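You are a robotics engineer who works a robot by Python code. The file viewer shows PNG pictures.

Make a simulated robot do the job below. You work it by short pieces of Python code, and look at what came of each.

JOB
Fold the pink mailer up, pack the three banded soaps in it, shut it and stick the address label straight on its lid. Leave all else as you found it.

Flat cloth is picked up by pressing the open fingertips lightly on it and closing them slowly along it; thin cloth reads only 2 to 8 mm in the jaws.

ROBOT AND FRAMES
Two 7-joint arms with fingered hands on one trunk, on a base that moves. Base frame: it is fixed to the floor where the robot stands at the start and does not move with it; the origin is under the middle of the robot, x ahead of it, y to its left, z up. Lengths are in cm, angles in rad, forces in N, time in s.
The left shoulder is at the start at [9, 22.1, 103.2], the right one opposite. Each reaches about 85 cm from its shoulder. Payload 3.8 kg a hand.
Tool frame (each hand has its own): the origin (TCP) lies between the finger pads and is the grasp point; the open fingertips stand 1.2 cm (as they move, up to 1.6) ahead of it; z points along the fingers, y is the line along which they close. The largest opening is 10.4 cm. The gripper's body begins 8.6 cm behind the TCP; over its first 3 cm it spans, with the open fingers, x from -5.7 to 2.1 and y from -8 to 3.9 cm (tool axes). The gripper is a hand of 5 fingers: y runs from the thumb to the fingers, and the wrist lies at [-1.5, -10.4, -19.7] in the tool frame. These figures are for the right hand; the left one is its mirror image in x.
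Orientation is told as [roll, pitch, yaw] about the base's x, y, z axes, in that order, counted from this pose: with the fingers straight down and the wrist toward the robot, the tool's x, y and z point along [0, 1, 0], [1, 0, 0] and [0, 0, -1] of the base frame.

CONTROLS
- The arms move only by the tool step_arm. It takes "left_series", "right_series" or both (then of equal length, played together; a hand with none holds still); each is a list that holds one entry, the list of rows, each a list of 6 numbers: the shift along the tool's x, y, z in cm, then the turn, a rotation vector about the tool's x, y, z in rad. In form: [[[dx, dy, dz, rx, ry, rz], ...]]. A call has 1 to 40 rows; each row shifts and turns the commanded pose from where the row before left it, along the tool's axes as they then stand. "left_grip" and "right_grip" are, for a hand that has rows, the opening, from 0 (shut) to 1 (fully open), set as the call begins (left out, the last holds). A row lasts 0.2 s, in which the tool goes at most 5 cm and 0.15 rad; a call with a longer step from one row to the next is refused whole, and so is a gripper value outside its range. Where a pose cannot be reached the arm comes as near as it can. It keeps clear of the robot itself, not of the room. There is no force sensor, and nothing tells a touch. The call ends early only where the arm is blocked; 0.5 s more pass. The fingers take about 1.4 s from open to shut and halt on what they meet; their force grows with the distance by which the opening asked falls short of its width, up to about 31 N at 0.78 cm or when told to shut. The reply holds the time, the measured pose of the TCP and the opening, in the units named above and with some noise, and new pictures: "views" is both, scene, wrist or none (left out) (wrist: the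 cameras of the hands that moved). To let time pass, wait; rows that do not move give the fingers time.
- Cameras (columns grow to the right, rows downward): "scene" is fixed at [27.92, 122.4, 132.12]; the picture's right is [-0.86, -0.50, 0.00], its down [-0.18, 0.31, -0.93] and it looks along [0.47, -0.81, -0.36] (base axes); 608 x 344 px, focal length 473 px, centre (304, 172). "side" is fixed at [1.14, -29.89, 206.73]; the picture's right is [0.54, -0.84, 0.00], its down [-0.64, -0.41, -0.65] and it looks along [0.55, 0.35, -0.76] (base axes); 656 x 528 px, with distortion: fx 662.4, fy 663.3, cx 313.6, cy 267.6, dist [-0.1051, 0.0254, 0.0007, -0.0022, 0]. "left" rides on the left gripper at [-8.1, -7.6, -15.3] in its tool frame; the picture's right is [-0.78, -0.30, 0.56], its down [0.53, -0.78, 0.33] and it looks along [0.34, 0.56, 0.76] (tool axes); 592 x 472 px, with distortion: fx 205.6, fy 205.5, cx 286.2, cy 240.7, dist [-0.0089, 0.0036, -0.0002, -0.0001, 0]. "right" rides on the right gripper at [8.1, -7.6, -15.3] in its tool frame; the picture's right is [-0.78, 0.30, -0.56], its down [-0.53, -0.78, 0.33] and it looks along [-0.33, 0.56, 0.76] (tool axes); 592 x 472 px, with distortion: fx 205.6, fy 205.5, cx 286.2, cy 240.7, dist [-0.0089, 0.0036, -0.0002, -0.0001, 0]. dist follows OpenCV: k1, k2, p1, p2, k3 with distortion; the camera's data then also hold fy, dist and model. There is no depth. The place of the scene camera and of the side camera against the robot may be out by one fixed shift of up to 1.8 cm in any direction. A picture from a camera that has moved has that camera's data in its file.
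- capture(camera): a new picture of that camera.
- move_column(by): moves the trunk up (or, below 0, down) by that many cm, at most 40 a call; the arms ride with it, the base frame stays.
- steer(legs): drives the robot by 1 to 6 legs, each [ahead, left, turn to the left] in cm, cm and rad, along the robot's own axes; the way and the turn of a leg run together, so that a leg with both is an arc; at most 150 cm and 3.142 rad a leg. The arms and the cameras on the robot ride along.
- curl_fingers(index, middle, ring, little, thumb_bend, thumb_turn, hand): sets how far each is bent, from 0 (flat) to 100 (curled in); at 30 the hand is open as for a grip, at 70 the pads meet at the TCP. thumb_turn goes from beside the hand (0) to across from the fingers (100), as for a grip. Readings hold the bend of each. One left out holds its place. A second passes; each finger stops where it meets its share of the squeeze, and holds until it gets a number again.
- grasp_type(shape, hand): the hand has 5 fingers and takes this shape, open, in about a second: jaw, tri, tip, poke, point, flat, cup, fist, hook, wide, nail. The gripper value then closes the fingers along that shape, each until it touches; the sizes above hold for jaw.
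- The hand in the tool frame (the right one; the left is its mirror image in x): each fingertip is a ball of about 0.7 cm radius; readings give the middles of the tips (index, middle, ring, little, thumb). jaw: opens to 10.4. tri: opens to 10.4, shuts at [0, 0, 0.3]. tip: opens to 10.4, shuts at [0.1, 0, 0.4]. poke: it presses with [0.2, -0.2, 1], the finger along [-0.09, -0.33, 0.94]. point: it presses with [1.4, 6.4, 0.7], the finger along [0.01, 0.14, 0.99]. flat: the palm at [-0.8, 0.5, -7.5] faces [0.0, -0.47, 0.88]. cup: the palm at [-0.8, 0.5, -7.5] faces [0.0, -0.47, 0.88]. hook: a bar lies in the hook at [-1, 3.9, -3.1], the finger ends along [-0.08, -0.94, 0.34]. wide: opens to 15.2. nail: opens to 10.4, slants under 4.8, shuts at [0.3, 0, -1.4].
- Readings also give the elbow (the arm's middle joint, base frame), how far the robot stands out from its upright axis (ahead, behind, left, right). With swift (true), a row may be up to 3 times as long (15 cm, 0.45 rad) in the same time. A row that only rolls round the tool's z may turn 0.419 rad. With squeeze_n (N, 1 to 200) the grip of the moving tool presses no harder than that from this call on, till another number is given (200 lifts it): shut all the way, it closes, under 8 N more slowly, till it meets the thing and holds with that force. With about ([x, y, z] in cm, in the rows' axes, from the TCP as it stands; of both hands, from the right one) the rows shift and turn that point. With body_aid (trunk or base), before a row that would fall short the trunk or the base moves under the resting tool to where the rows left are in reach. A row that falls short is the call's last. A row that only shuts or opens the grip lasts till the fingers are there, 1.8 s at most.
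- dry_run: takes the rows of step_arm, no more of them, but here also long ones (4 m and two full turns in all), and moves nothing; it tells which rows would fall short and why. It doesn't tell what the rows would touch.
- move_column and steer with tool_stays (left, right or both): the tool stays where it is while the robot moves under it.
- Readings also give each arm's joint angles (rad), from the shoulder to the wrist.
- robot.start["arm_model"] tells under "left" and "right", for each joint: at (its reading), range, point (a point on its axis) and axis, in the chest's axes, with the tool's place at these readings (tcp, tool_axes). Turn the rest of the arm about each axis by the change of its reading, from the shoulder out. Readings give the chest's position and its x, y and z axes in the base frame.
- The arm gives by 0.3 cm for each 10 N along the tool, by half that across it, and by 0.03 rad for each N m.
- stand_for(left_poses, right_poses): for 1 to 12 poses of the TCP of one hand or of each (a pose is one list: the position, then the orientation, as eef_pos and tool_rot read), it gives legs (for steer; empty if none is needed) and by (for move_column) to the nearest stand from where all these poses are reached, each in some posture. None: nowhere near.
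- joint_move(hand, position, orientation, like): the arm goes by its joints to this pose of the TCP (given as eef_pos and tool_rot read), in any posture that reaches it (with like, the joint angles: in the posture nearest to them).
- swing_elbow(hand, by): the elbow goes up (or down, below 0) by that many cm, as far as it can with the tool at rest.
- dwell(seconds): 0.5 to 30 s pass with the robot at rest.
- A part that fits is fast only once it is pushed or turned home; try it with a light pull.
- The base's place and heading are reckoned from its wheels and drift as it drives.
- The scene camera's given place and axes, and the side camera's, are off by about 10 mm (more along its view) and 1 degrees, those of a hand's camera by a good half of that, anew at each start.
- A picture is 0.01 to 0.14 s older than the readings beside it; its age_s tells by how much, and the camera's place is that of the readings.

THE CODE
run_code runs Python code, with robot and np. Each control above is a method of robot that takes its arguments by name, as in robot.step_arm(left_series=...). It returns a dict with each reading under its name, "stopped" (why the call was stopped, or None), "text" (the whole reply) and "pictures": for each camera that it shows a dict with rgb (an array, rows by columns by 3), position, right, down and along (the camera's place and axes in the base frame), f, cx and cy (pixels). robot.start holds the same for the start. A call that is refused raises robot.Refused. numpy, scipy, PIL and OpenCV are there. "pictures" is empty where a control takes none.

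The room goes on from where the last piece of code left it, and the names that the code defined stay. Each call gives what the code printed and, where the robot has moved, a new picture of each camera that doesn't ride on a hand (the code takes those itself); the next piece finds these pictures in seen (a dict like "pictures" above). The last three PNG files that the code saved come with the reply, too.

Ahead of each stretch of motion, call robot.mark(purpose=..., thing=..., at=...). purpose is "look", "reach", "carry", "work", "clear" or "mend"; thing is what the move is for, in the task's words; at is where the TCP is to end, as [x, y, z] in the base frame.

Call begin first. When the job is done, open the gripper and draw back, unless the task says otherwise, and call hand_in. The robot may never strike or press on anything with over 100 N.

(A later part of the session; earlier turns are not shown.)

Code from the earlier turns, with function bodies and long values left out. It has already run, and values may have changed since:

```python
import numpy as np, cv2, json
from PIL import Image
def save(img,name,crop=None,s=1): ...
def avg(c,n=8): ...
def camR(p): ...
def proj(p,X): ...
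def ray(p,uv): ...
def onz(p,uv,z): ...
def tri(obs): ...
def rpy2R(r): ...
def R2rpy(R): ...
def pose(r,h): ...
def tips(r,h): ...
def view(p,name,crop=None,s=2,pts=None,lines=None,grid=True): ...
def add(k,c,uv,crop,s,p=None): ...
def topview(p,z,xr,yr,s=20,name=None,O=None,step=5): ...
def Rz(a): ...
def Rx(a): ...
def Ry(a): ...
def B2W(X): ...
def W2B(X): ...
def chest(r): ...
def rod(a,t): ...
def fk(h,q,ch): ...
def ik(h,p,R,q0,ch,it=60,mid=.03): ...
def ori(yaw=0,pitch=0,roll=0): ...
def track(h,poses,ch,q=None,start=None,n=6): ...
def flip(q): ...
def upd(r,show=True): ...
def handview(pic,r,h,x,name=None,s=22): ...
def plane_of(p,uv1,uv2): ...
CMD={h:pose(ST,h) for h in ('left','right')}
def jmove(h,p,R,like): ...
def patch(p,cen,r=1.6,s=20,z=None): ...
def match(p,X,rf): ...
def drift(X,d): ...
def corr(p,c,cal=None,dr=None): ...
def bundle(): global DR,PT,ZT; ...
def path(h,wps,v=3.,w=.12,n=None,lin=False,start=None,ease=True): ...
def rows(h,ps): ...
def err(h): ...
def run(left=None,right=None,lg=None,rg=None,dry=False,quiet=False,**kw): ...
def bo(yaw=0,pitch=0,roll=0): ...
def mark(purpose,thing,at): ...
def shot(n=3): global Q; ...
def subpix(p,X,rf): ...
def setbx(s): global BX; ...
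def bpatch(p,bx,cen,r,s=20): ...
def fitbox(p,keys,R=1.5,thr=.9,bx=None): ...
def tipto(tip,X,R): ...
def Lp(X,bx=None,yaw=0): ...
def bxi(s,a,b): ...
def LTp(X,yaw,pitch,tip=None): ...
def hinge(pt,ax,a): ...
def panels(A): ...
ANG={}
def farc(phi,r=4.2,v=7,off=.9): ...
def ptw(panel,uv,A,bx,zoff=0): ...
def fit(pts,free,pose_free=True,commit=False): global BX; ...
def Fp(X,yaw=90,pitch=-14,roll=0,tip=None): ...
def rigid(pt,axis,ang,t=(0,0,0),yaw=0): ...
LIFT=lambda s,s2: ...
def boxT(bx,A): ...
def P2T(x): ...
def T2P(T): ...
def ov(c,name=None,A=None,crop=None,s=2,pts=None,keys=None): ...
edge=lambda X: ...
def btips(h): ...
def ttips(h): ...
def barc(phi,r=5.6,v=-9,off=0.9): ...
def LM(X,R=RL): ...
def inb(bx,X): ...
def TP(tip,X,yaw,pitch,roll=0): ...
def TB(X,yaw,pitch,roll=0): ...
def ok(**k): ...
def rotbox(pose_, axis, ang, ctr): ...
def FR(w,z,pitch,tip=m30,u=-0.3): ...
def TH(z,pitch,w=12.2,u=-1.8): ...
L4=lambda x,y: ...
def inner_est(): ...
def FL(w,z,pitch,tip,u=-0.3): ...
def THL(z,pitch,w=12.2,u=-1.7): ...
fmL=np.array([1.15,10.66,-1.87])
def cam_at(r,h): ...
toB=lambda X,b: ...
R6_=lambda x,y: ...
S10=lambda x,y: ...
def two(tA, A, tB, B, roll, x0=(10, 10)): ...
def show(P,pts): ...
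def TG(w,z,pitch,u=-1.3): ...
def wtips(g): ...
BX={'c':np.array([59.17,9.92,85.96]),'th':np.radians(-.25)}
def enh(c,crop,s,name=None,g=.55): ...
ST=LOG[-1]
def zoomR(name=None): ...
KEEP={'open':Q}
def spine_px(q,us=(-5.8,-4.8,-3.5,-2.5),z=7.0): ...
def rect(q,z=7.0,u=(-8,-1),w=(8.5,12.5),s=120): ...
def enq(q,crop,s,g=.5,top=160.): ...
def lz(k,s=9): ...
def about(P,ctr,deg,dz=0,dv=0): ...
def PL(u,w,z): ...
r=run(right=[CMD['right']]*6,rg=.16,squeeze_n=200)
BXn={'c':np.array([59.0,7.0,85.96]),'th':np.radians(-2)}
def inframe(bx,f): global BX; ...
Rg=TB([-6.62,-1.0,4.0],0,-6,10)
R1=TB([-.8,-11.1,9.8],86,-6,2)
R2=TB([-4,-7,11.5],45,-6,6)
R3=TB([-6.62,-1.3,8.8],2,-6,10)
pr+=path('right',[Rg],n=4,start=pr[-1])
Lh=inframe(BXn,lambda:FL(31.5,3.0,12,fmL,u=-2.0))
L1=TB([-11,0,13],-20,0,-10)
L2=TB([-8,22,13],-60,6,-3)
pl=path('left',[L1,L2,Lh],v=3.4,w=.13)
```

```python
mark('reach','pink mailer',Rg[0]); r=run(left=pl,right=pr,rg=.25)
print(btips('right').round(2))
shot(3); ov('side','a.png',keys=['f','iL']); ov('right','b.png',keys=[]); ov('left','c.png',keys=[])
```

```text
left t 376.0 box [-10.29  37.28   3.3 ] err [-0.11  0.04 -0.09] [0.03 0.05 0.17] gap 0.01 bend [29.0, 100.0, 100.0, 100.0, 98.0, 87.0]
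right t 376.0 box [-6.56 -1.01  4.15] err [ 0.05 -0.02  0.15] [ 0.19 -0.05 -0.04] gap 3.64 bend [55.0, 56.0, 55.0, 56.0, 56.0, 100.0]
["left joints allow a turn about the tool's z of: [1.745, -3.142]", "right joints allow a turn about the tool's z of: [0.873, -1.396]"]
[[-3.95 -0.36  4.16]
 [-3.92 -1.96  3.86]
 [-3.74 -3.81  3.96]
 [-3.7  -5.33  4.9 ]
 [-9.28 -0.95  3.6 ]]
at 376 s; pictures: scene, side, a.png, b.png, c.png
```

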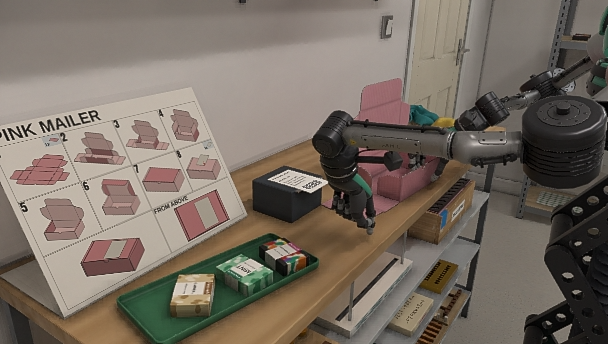

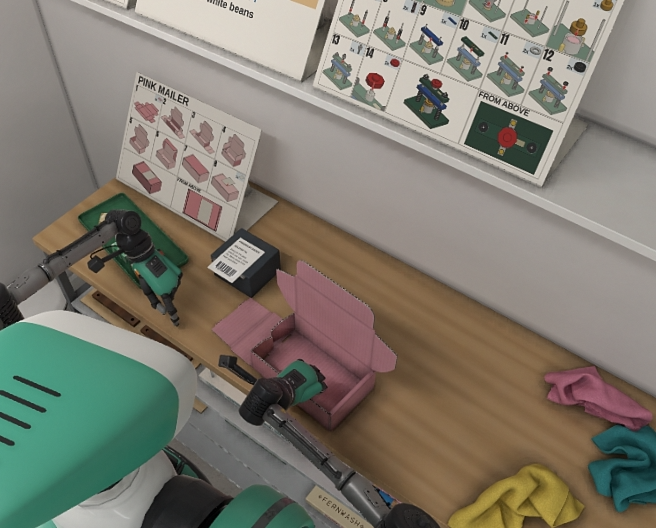

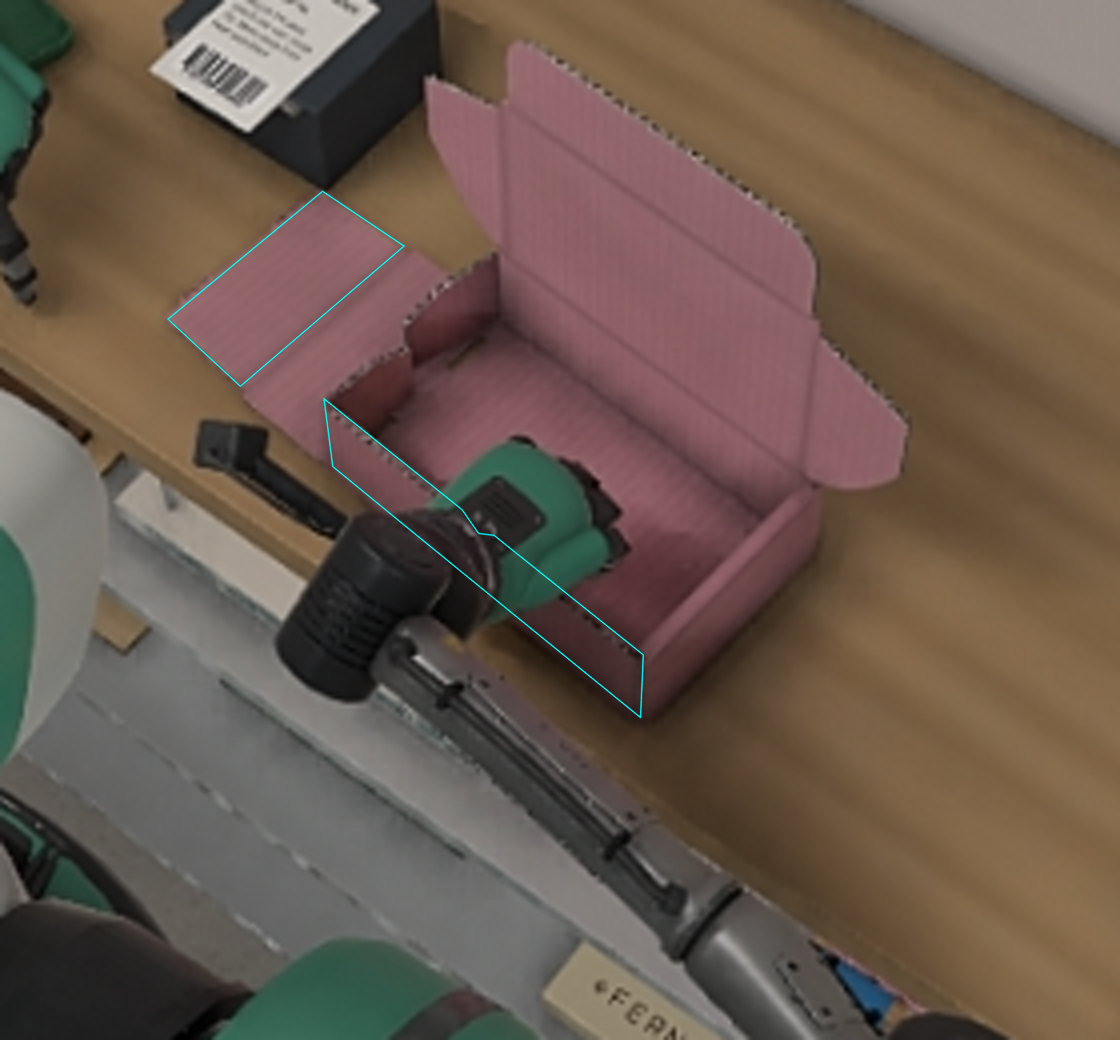

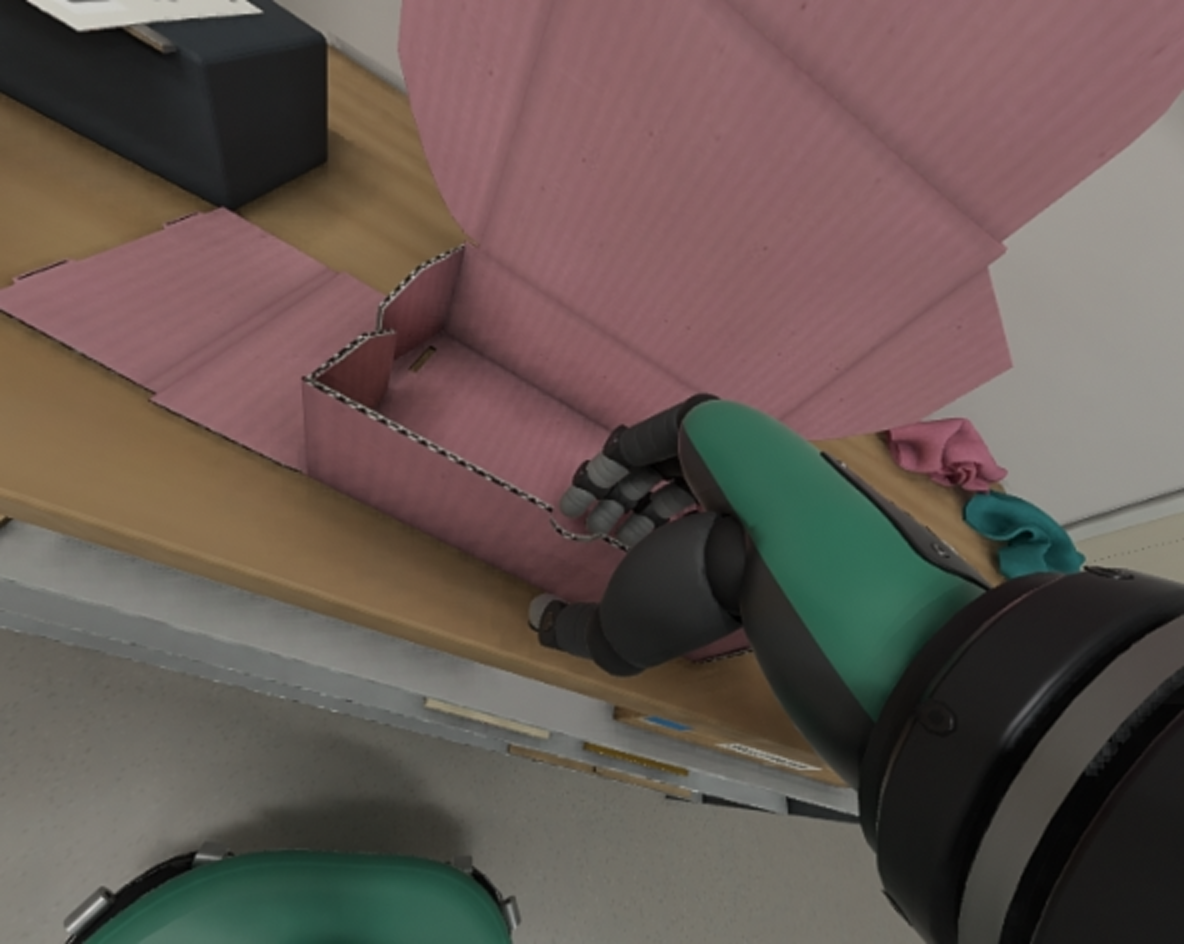

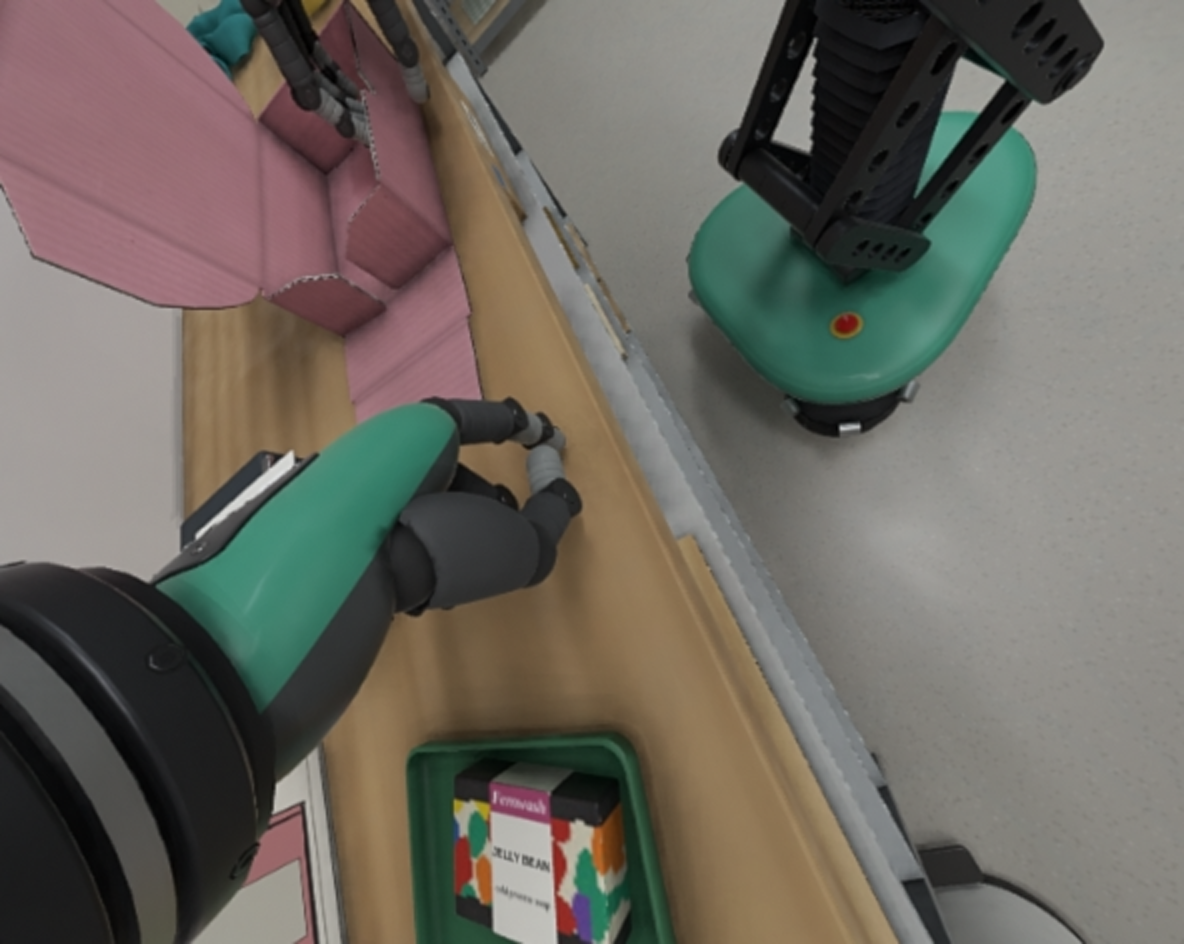

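```python
KEEP['soap1']=shot(6)
mark('reach','pink mailer',CMD['left'][0]); r=upd(robot.curl_fingers(index=0,middle=0,ring=0,little=47,thumb_bend=20,thumb_turn=100,hand='left')); print(ttips('left'))
mark('reach','pink mailer',CMD['right'][0]); r=run(right=[CMD['right']]*5,rg=0,squeeze_n=200); print(ttips('right'))
Rup=inframe(BXn,lambda:TB([-6.62,-1.0,7.3],0,-9,10)); Rm=TB([-7.0,-1.3,5.6],1,-8,10)
pr=path('right',[Rm,Rup],v=1.0,w=.05); print(len(pr))
if ok(right=pr):
    mark('carry','pink mailer',Rup[0]); r=run(right=pr)
    BX=dict(BXn); ANG['dz']=3.3
    shot(3); ov('side','a.png',keys=['f','iL','lid','oL']); ov('scene','b.png',keys=['f','iL','lid','oL']); ov('left','c.png',keys=['f','iL','lid','oL'])
    print(btips('left').round(2),btips('right').round(2))
```

```text
[[-1.16  9.41 -2.05]
 [ 0.98  0.44 -2.38]
 [ 2.59 -0.02 -2.96]
 [ 3.81 -0.21 -3.86]
 [-0.16 -6.62 -0.08]]
right t 380.4 box [-6.66 -0.8   4.21] err [-0.01  0.2   0.21] [0.03 0.04 0.46] gap 0.01 bend [71.0, 71.0, 71.0, 71.0, 70.0, 100.0]
["right joints allow a turn about the tool's z of: [0.873, -1.396]"]
[[ 0.6   0.58  0.39]
 [-1.13  0.48  0.29]
 [-2.67  0.51  0.07]
 [-4.24  0.5  -1.14]
 [-0.04 -0.75  0.23]]
8
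every row is in reach
right fingertips at the last pose, as now bent (base frame): [[52.9, 7.0, 93.1], [52.8, 5.3, 93.0], [52.8, 3.7, 92.9], [52.6, 2.0, 93.9], [51.6, 6.4, 93.1]]
right t 382.8 box [-7.69 -6.06  7.5 ] err [0.02 0.07 0.2 ] [-0.08  0.18 -0.08] gap 0.01 bend [68.0, 71.0, 72.0, 72.0, 72.0, 100.0]
["right joints allow a turn about the tool's z of: [0.873, -1.222]"]
[[-4.39 32.24  3.86]
 [-2.11 31.56  2.91]
 [-0.03 32.37  3.55]
 [ 1.12 38.3   3.69]
 [-3.4  48.82  4.84]] [[-5.67 -0.22  7.19]
 [-6.15 -2.03  7.06]
 [-6.33 -3.54  7.06]
 [-6.45 -5.33  8.02]
 [-7.   -0.69  7.35]]
at 383 s; pictures: scene, side, a.png, b.png, c.png
```

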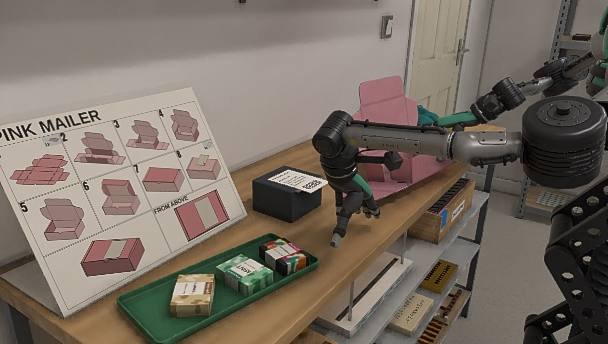

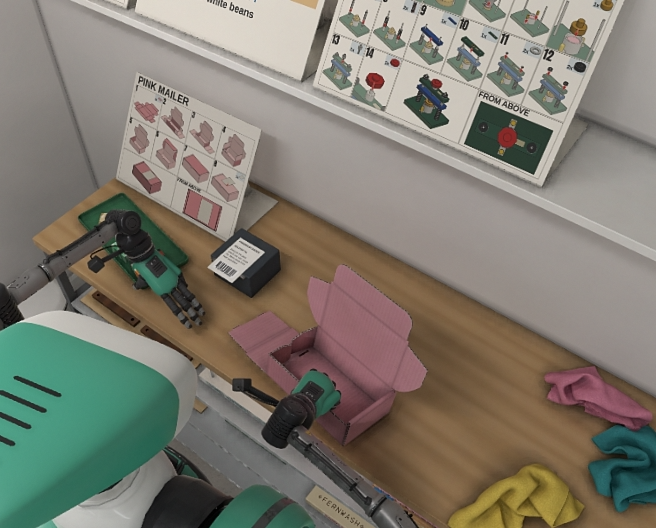

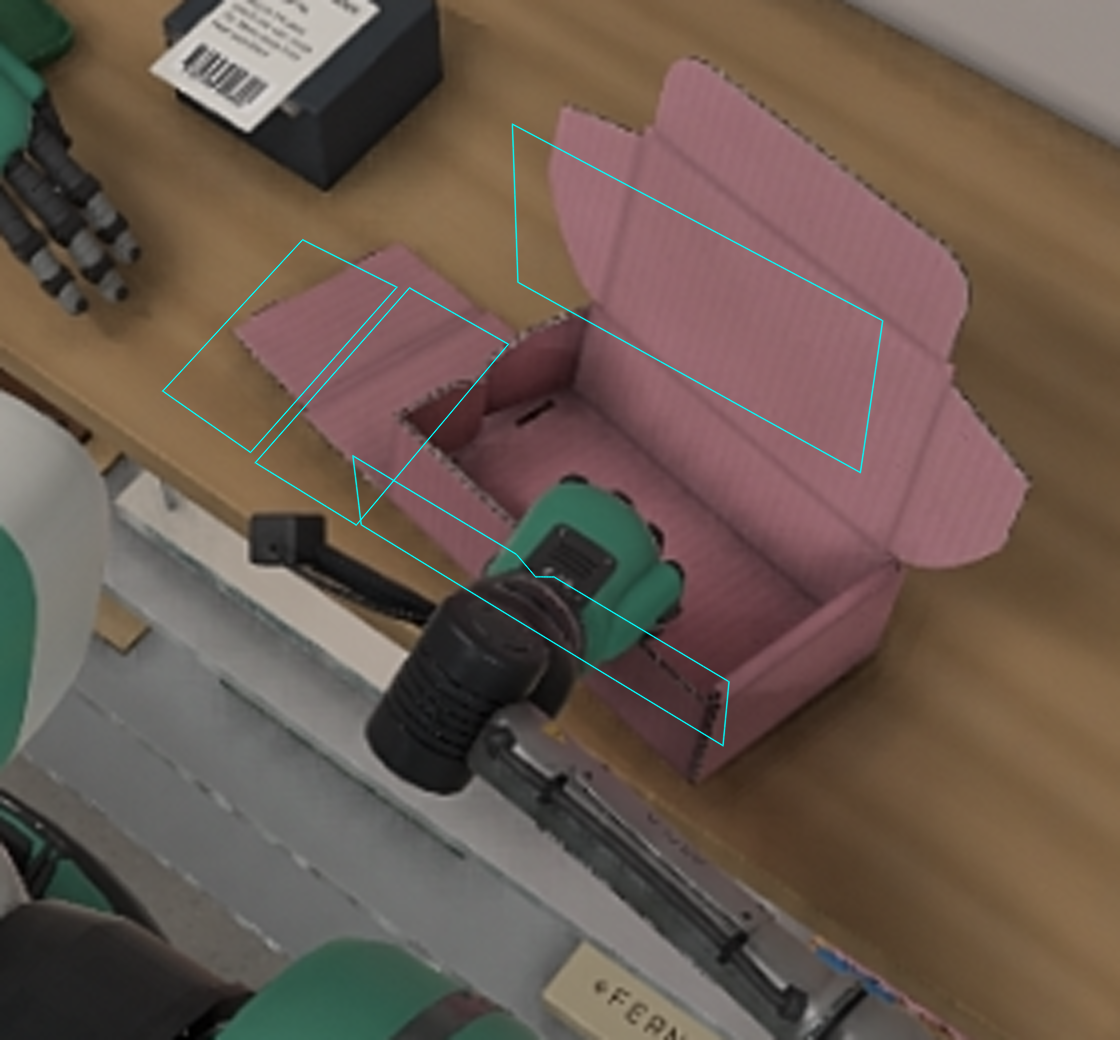

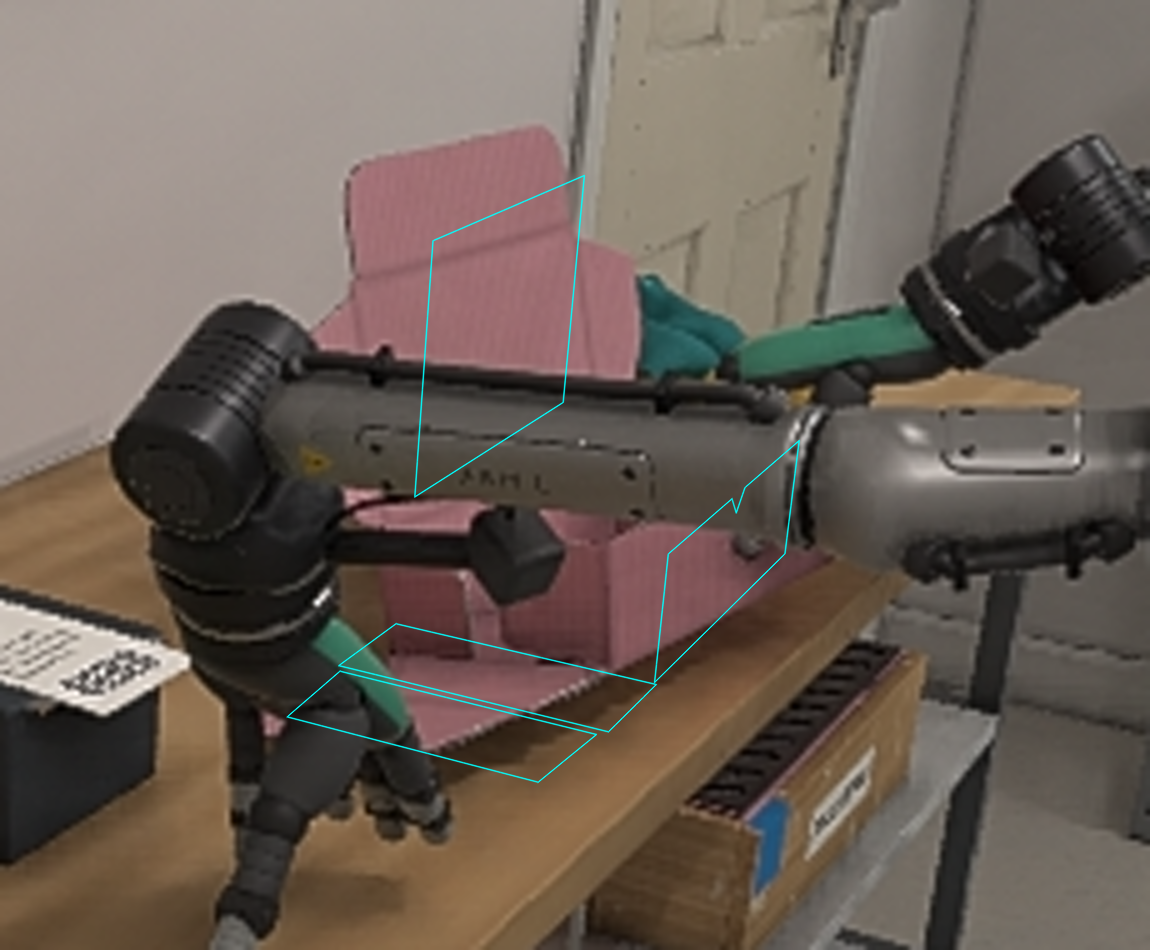

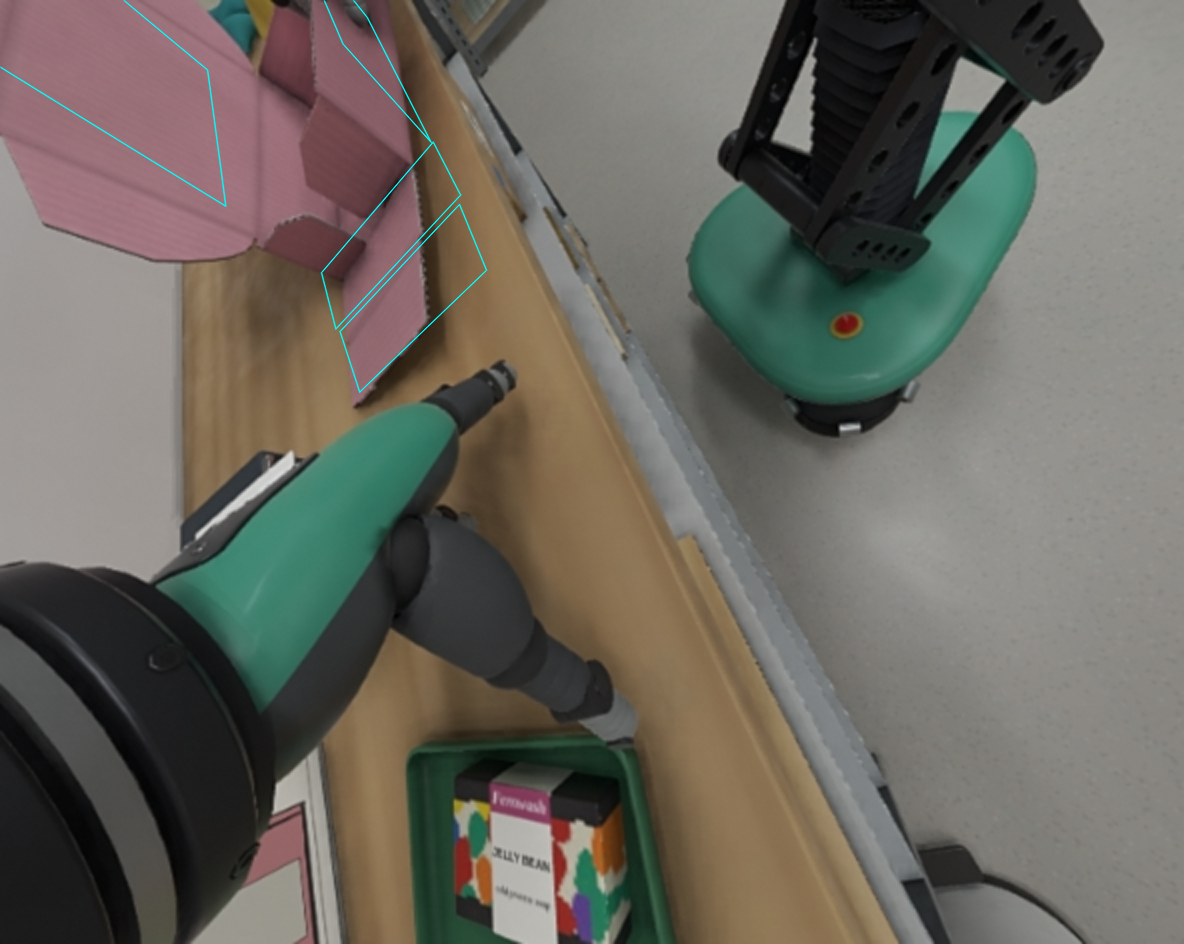

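```python
ANG.update(dz=2,pitch=15,roll=0,f=90,b=90)
fit([('side','dL',(23.4,15.8),(565,106)),('side','dR',(23.4,-15.8),(1029,484)),('side','iL',(6.05,24.75),(398,243)),('side','iL',(-6.05,24.75),(235,329)),('side','f',(-13.1,11),(400,415)),('side','f',(-13.1,-11),(720,695)),('side','floor',(-6.75,-11.3),(694,782)),('side','floor',(3.5,10.67),(535,412)),
 ('left','iL',(6.05,24.75),(357,405)),('left','iL',(-6.05,24.75),(428,319)),('left','f',(-13.1,11),(316,95)),('left','dL',(23.4,15.8),(43,224)),('scene','iL',(-6.05,24.75),(420,750)),('scene','f',(-13.1,11),(612,542))],['pitch','roll','dz','f','b'],commit=True)
ov('side','a.png'); ov('left','b.png')
for uv in((-6.05,24.75),(-3,24.75),(0,24.75),(6.05,24.75)): print(uv,ptw('iL',uv,ANG,BX))
print(ptw('floor',(-6.6,-11.2),ANG,BX),ptw('floor',(6.6,-11.2),ANG,BX),ptw('floor',(6.6,11.2),ANG,BX),btips('right').round(2))
```

```text
[58.78  5.73 85.96] -13.71 {'pitch': np.float64(14.7), 'roll': np.float64(0.1), 'dz': np.float64(1.4), 'f': np.float64(84.9), 'b': np.float64(90.7)} res mm [2.3 1.4 0.9 1.8 0.6 3.3 1.9 0.9 6.7 2.7 3.3 1.4 4.9 5.5]
(-6.05, 24.75) [59.01 31.15 89.1 ]
(-3, 24.75) [61.88 30.45 88.32]
(0, 24.75) [64.7  29.77 87.56]
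(6.05, 24.75) [70.38 28.38 86.03]
[49.95 -3.64 89.16] [62.36 -6.67 85.81] [67.68 15.09 85.86] [[-5.6  -0.09  7.19]
 [-5.7  -1.95  7.06]
 [-5.57 -3.47  7.06]
 [-5.32 -5.25  8.02]
 [-6.8  -0.82  7.35]]
at 383 s; pictures: a.png, b.png
```

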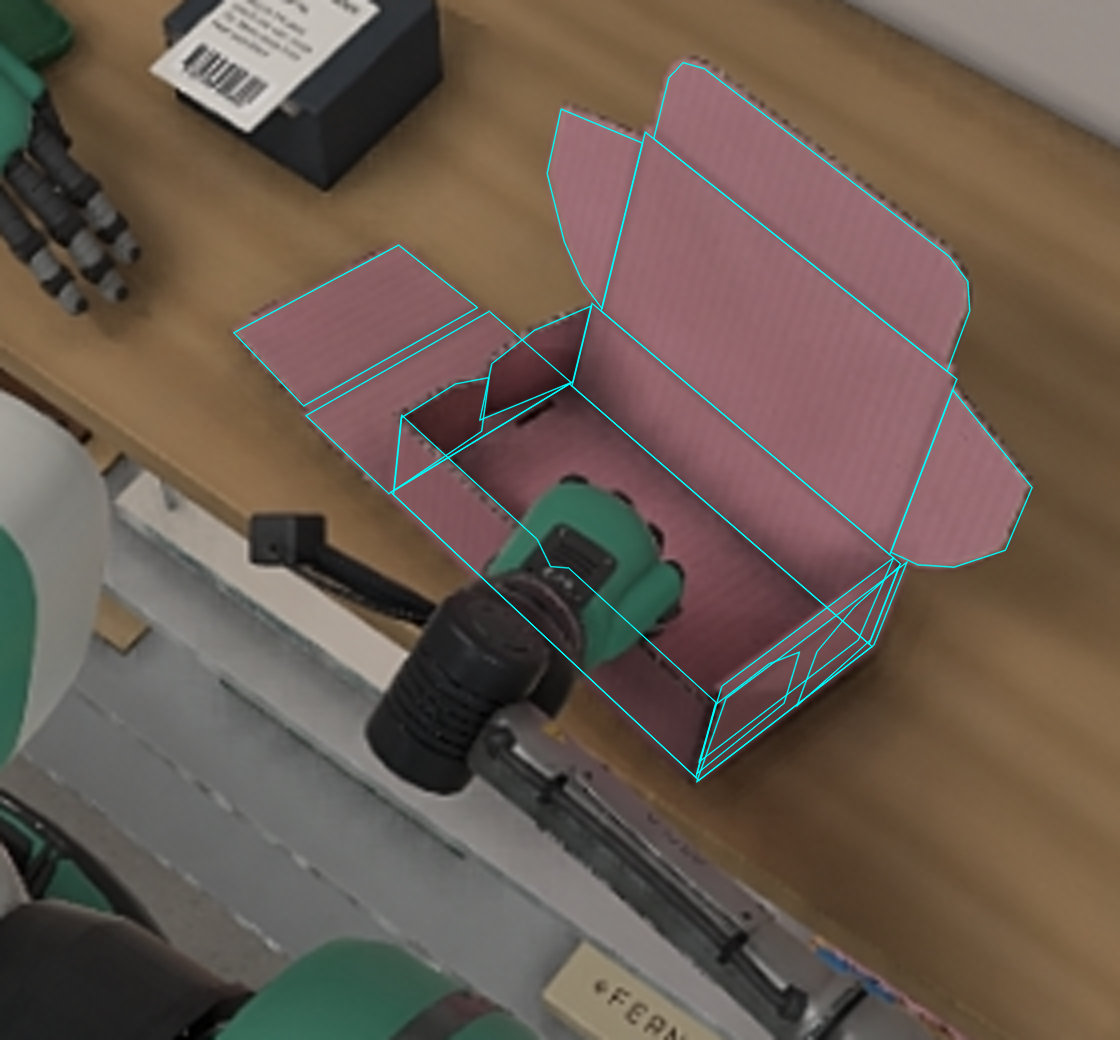

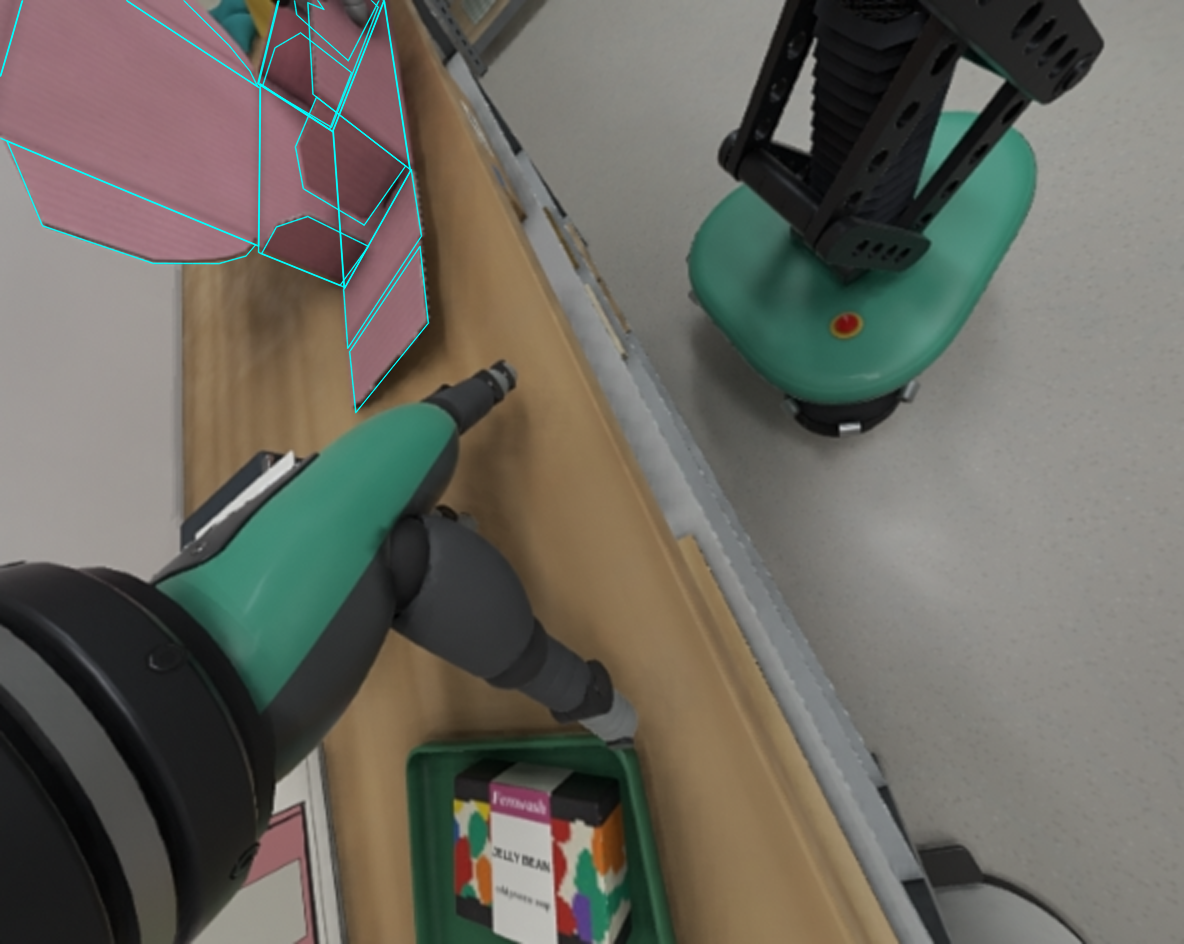

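```python
Rup2=inframe(BXn,lambda:TB([-6.3,-1.0,8.4],12,-12,10))
pr=path('right',[Rup2],n=6)
def FL(w,z,pitch,tip,u=-0.3,roll=0): return TP(tip,[u,w,z],-90,pitch,roll)
Lh=inframe(BXn,lambda:FL(29,1.6,12,fmL,u=-3.2,roll=-10))
pl=path('left',[Lh],n=6)
if ok(right=pr,left=pl):
    mark('carry','pink mailer',Rup2[0]); r=run(right=pr,left=pl)
    shot(3); ov('side','a.png',keys=[]); ov('scene','b.png',keys=[]); ov('left','c.png',keys=[])
    print(np.array(tips(ST,'left')).round(2),btips('right').round(2))
```

```text
every row is in reach
left fingertips at the last pose, as now bent (base frame): [[54.7, 36.9, 88.8], [56.7, 36.2, 87.6], [58.9, 37.0, 87.9], [60.1, 42.9, 87.8], [55.8, 53.5, 89.8]]
right fingertips at the last pose, as now bent (base frame): [[53.3, 7.2, 94.2], [53.3, 5.3, 94.0], [53.4, 3.8, 94.0], [53.5, 2.1, 95.0], [52.2, 6.5, 94.2]]
left t 384.4 box [-12.69  39.39   2.17] err [ 0.06  0.1  -0.04] [ 0.03 -0.14  0.18] gap 15.21 bend [0.0, 0.0, 0.0, 47.0, 25.0, 100.0]
right t 384.4 box [-6.16 -0.9   8.35] err [-0.09  0.1  -0.05] [0.17 0.17 0.3 ] gap 0.01 bend [68.0, 71.0, 72.0, 72.0, 72.0, 100.0]
["left joints allow a turn about the tool's z of: [1.745, -2.967]", "right joints allow a turn about the tool's z of: [1.745, -0.873]"]
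[[54.78 36.91 88.84]
 [56.88 36.23 87.53]
 [59.03 37.04 87.82]
 [60.18 42.98 87.77]
 [55.9  53.49 89.68]] [[-5.59  0.13  8.1 ]
 [-5.22 -1.51  7.94]
 [-4.83 -3.34  7.98]
 [-4.26 -4.87  8.86]
 [-6.71 -0.81  8.11]]
at 384 s; pictures: scene, side, a.png, b.png, c.png
```

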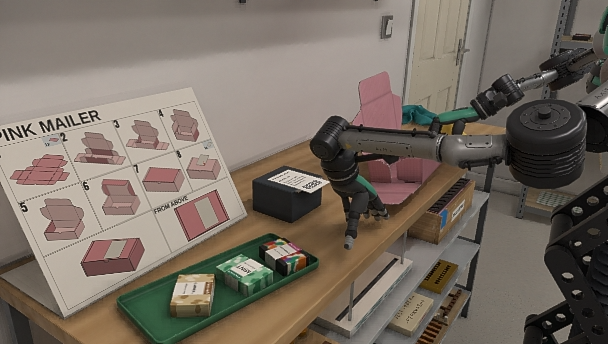

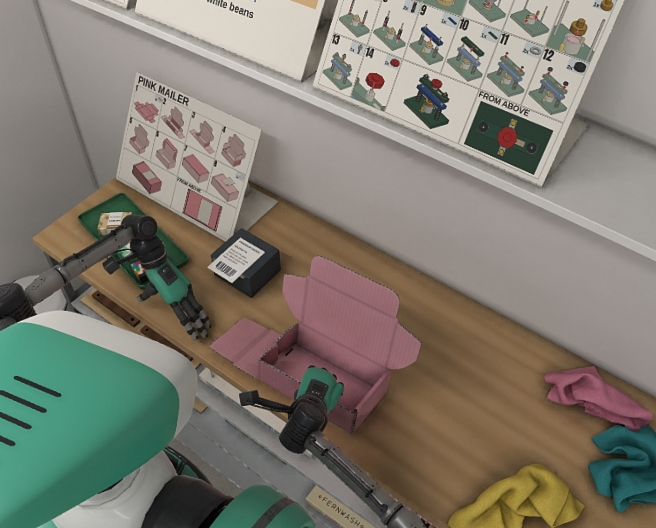

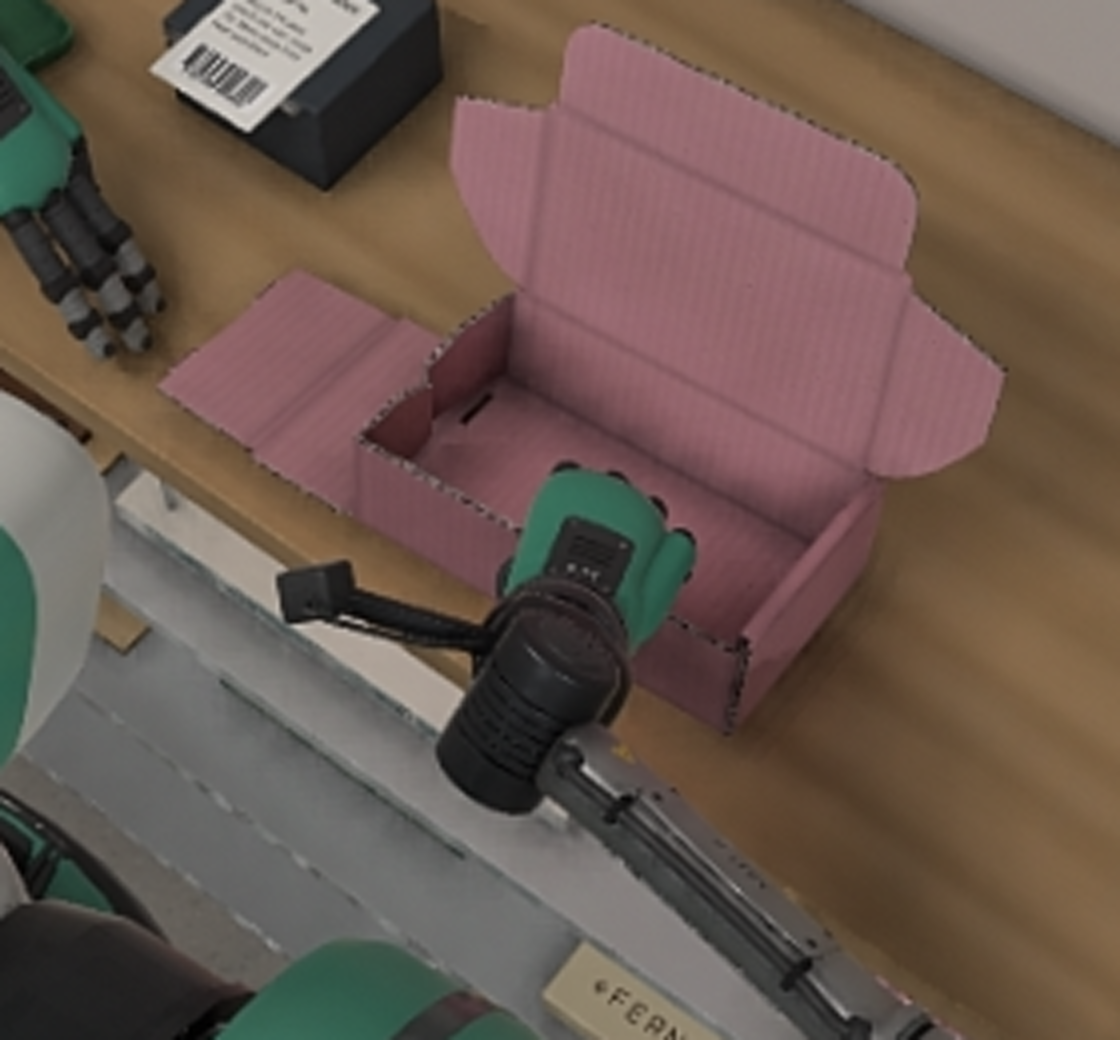

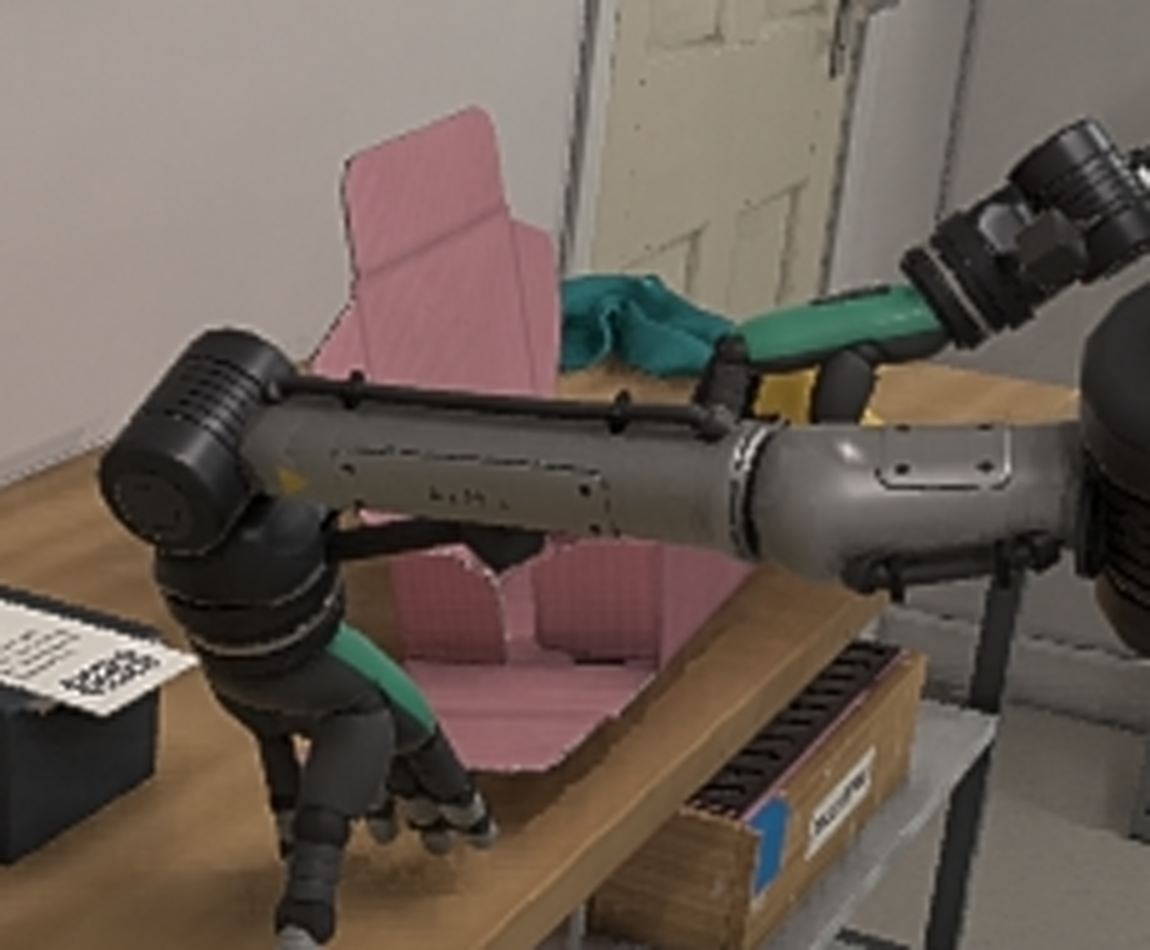

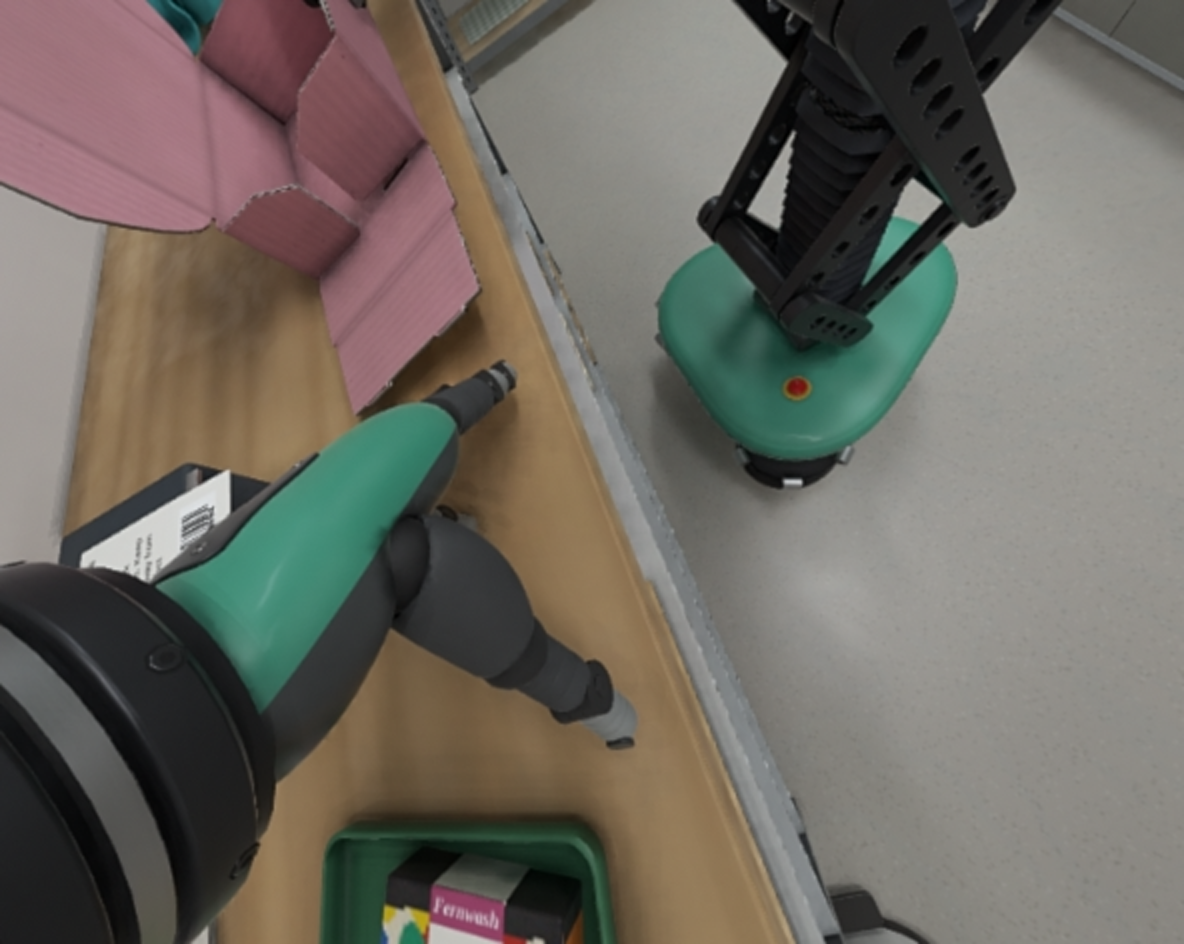

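```python
import inspect
pts=[('side','dL',(23.4,15.8),(457,97)),('side','dR',(23.4,-15.8),(1005,372)),('side','iL',(6.05,24.75),(298,268)),('side','iL',(-6.05,24.75),(158,386)),('side','f',(-13.1,11),(361,438)),('side','f',(-13.1,-11),(746,652)),('side','floor',(-6.75,-11.3),(728,735)),('side','floor',(3.5,10.67),(477,408)),('left','iL',(6.05,24.75),(357,413)),('left','iL',(-6.05,24.75),(480,289)),('left','f',(-13.1,11),(331,35)),('scene','iL',(-6.05,24.75),(548,768))]
fit(pts,['pitch','roll','dz','f','b','oL','lid'],commit=True)
ov('side','a.png');ov('scene','b.png');ov('left','c.png')
```

```text
[58.87  7.02 85.96] -1.22 {'pitch': np.float64(12.9), 'roll': np.float64(-1.1), 'dz': np.float64(2.7), 'f': np.float64(86.5), 'b': np.float64(89.0), 'oL': np.float64(1.5), 'lid': np.float64(0.0)} res mm [0.7 1.1 0.4 1.2 0.8 1.9 1.5 1.5 2.7 1.  0.3 0.8]
at 384 s; pictures: a.png, b.png, c.png
```

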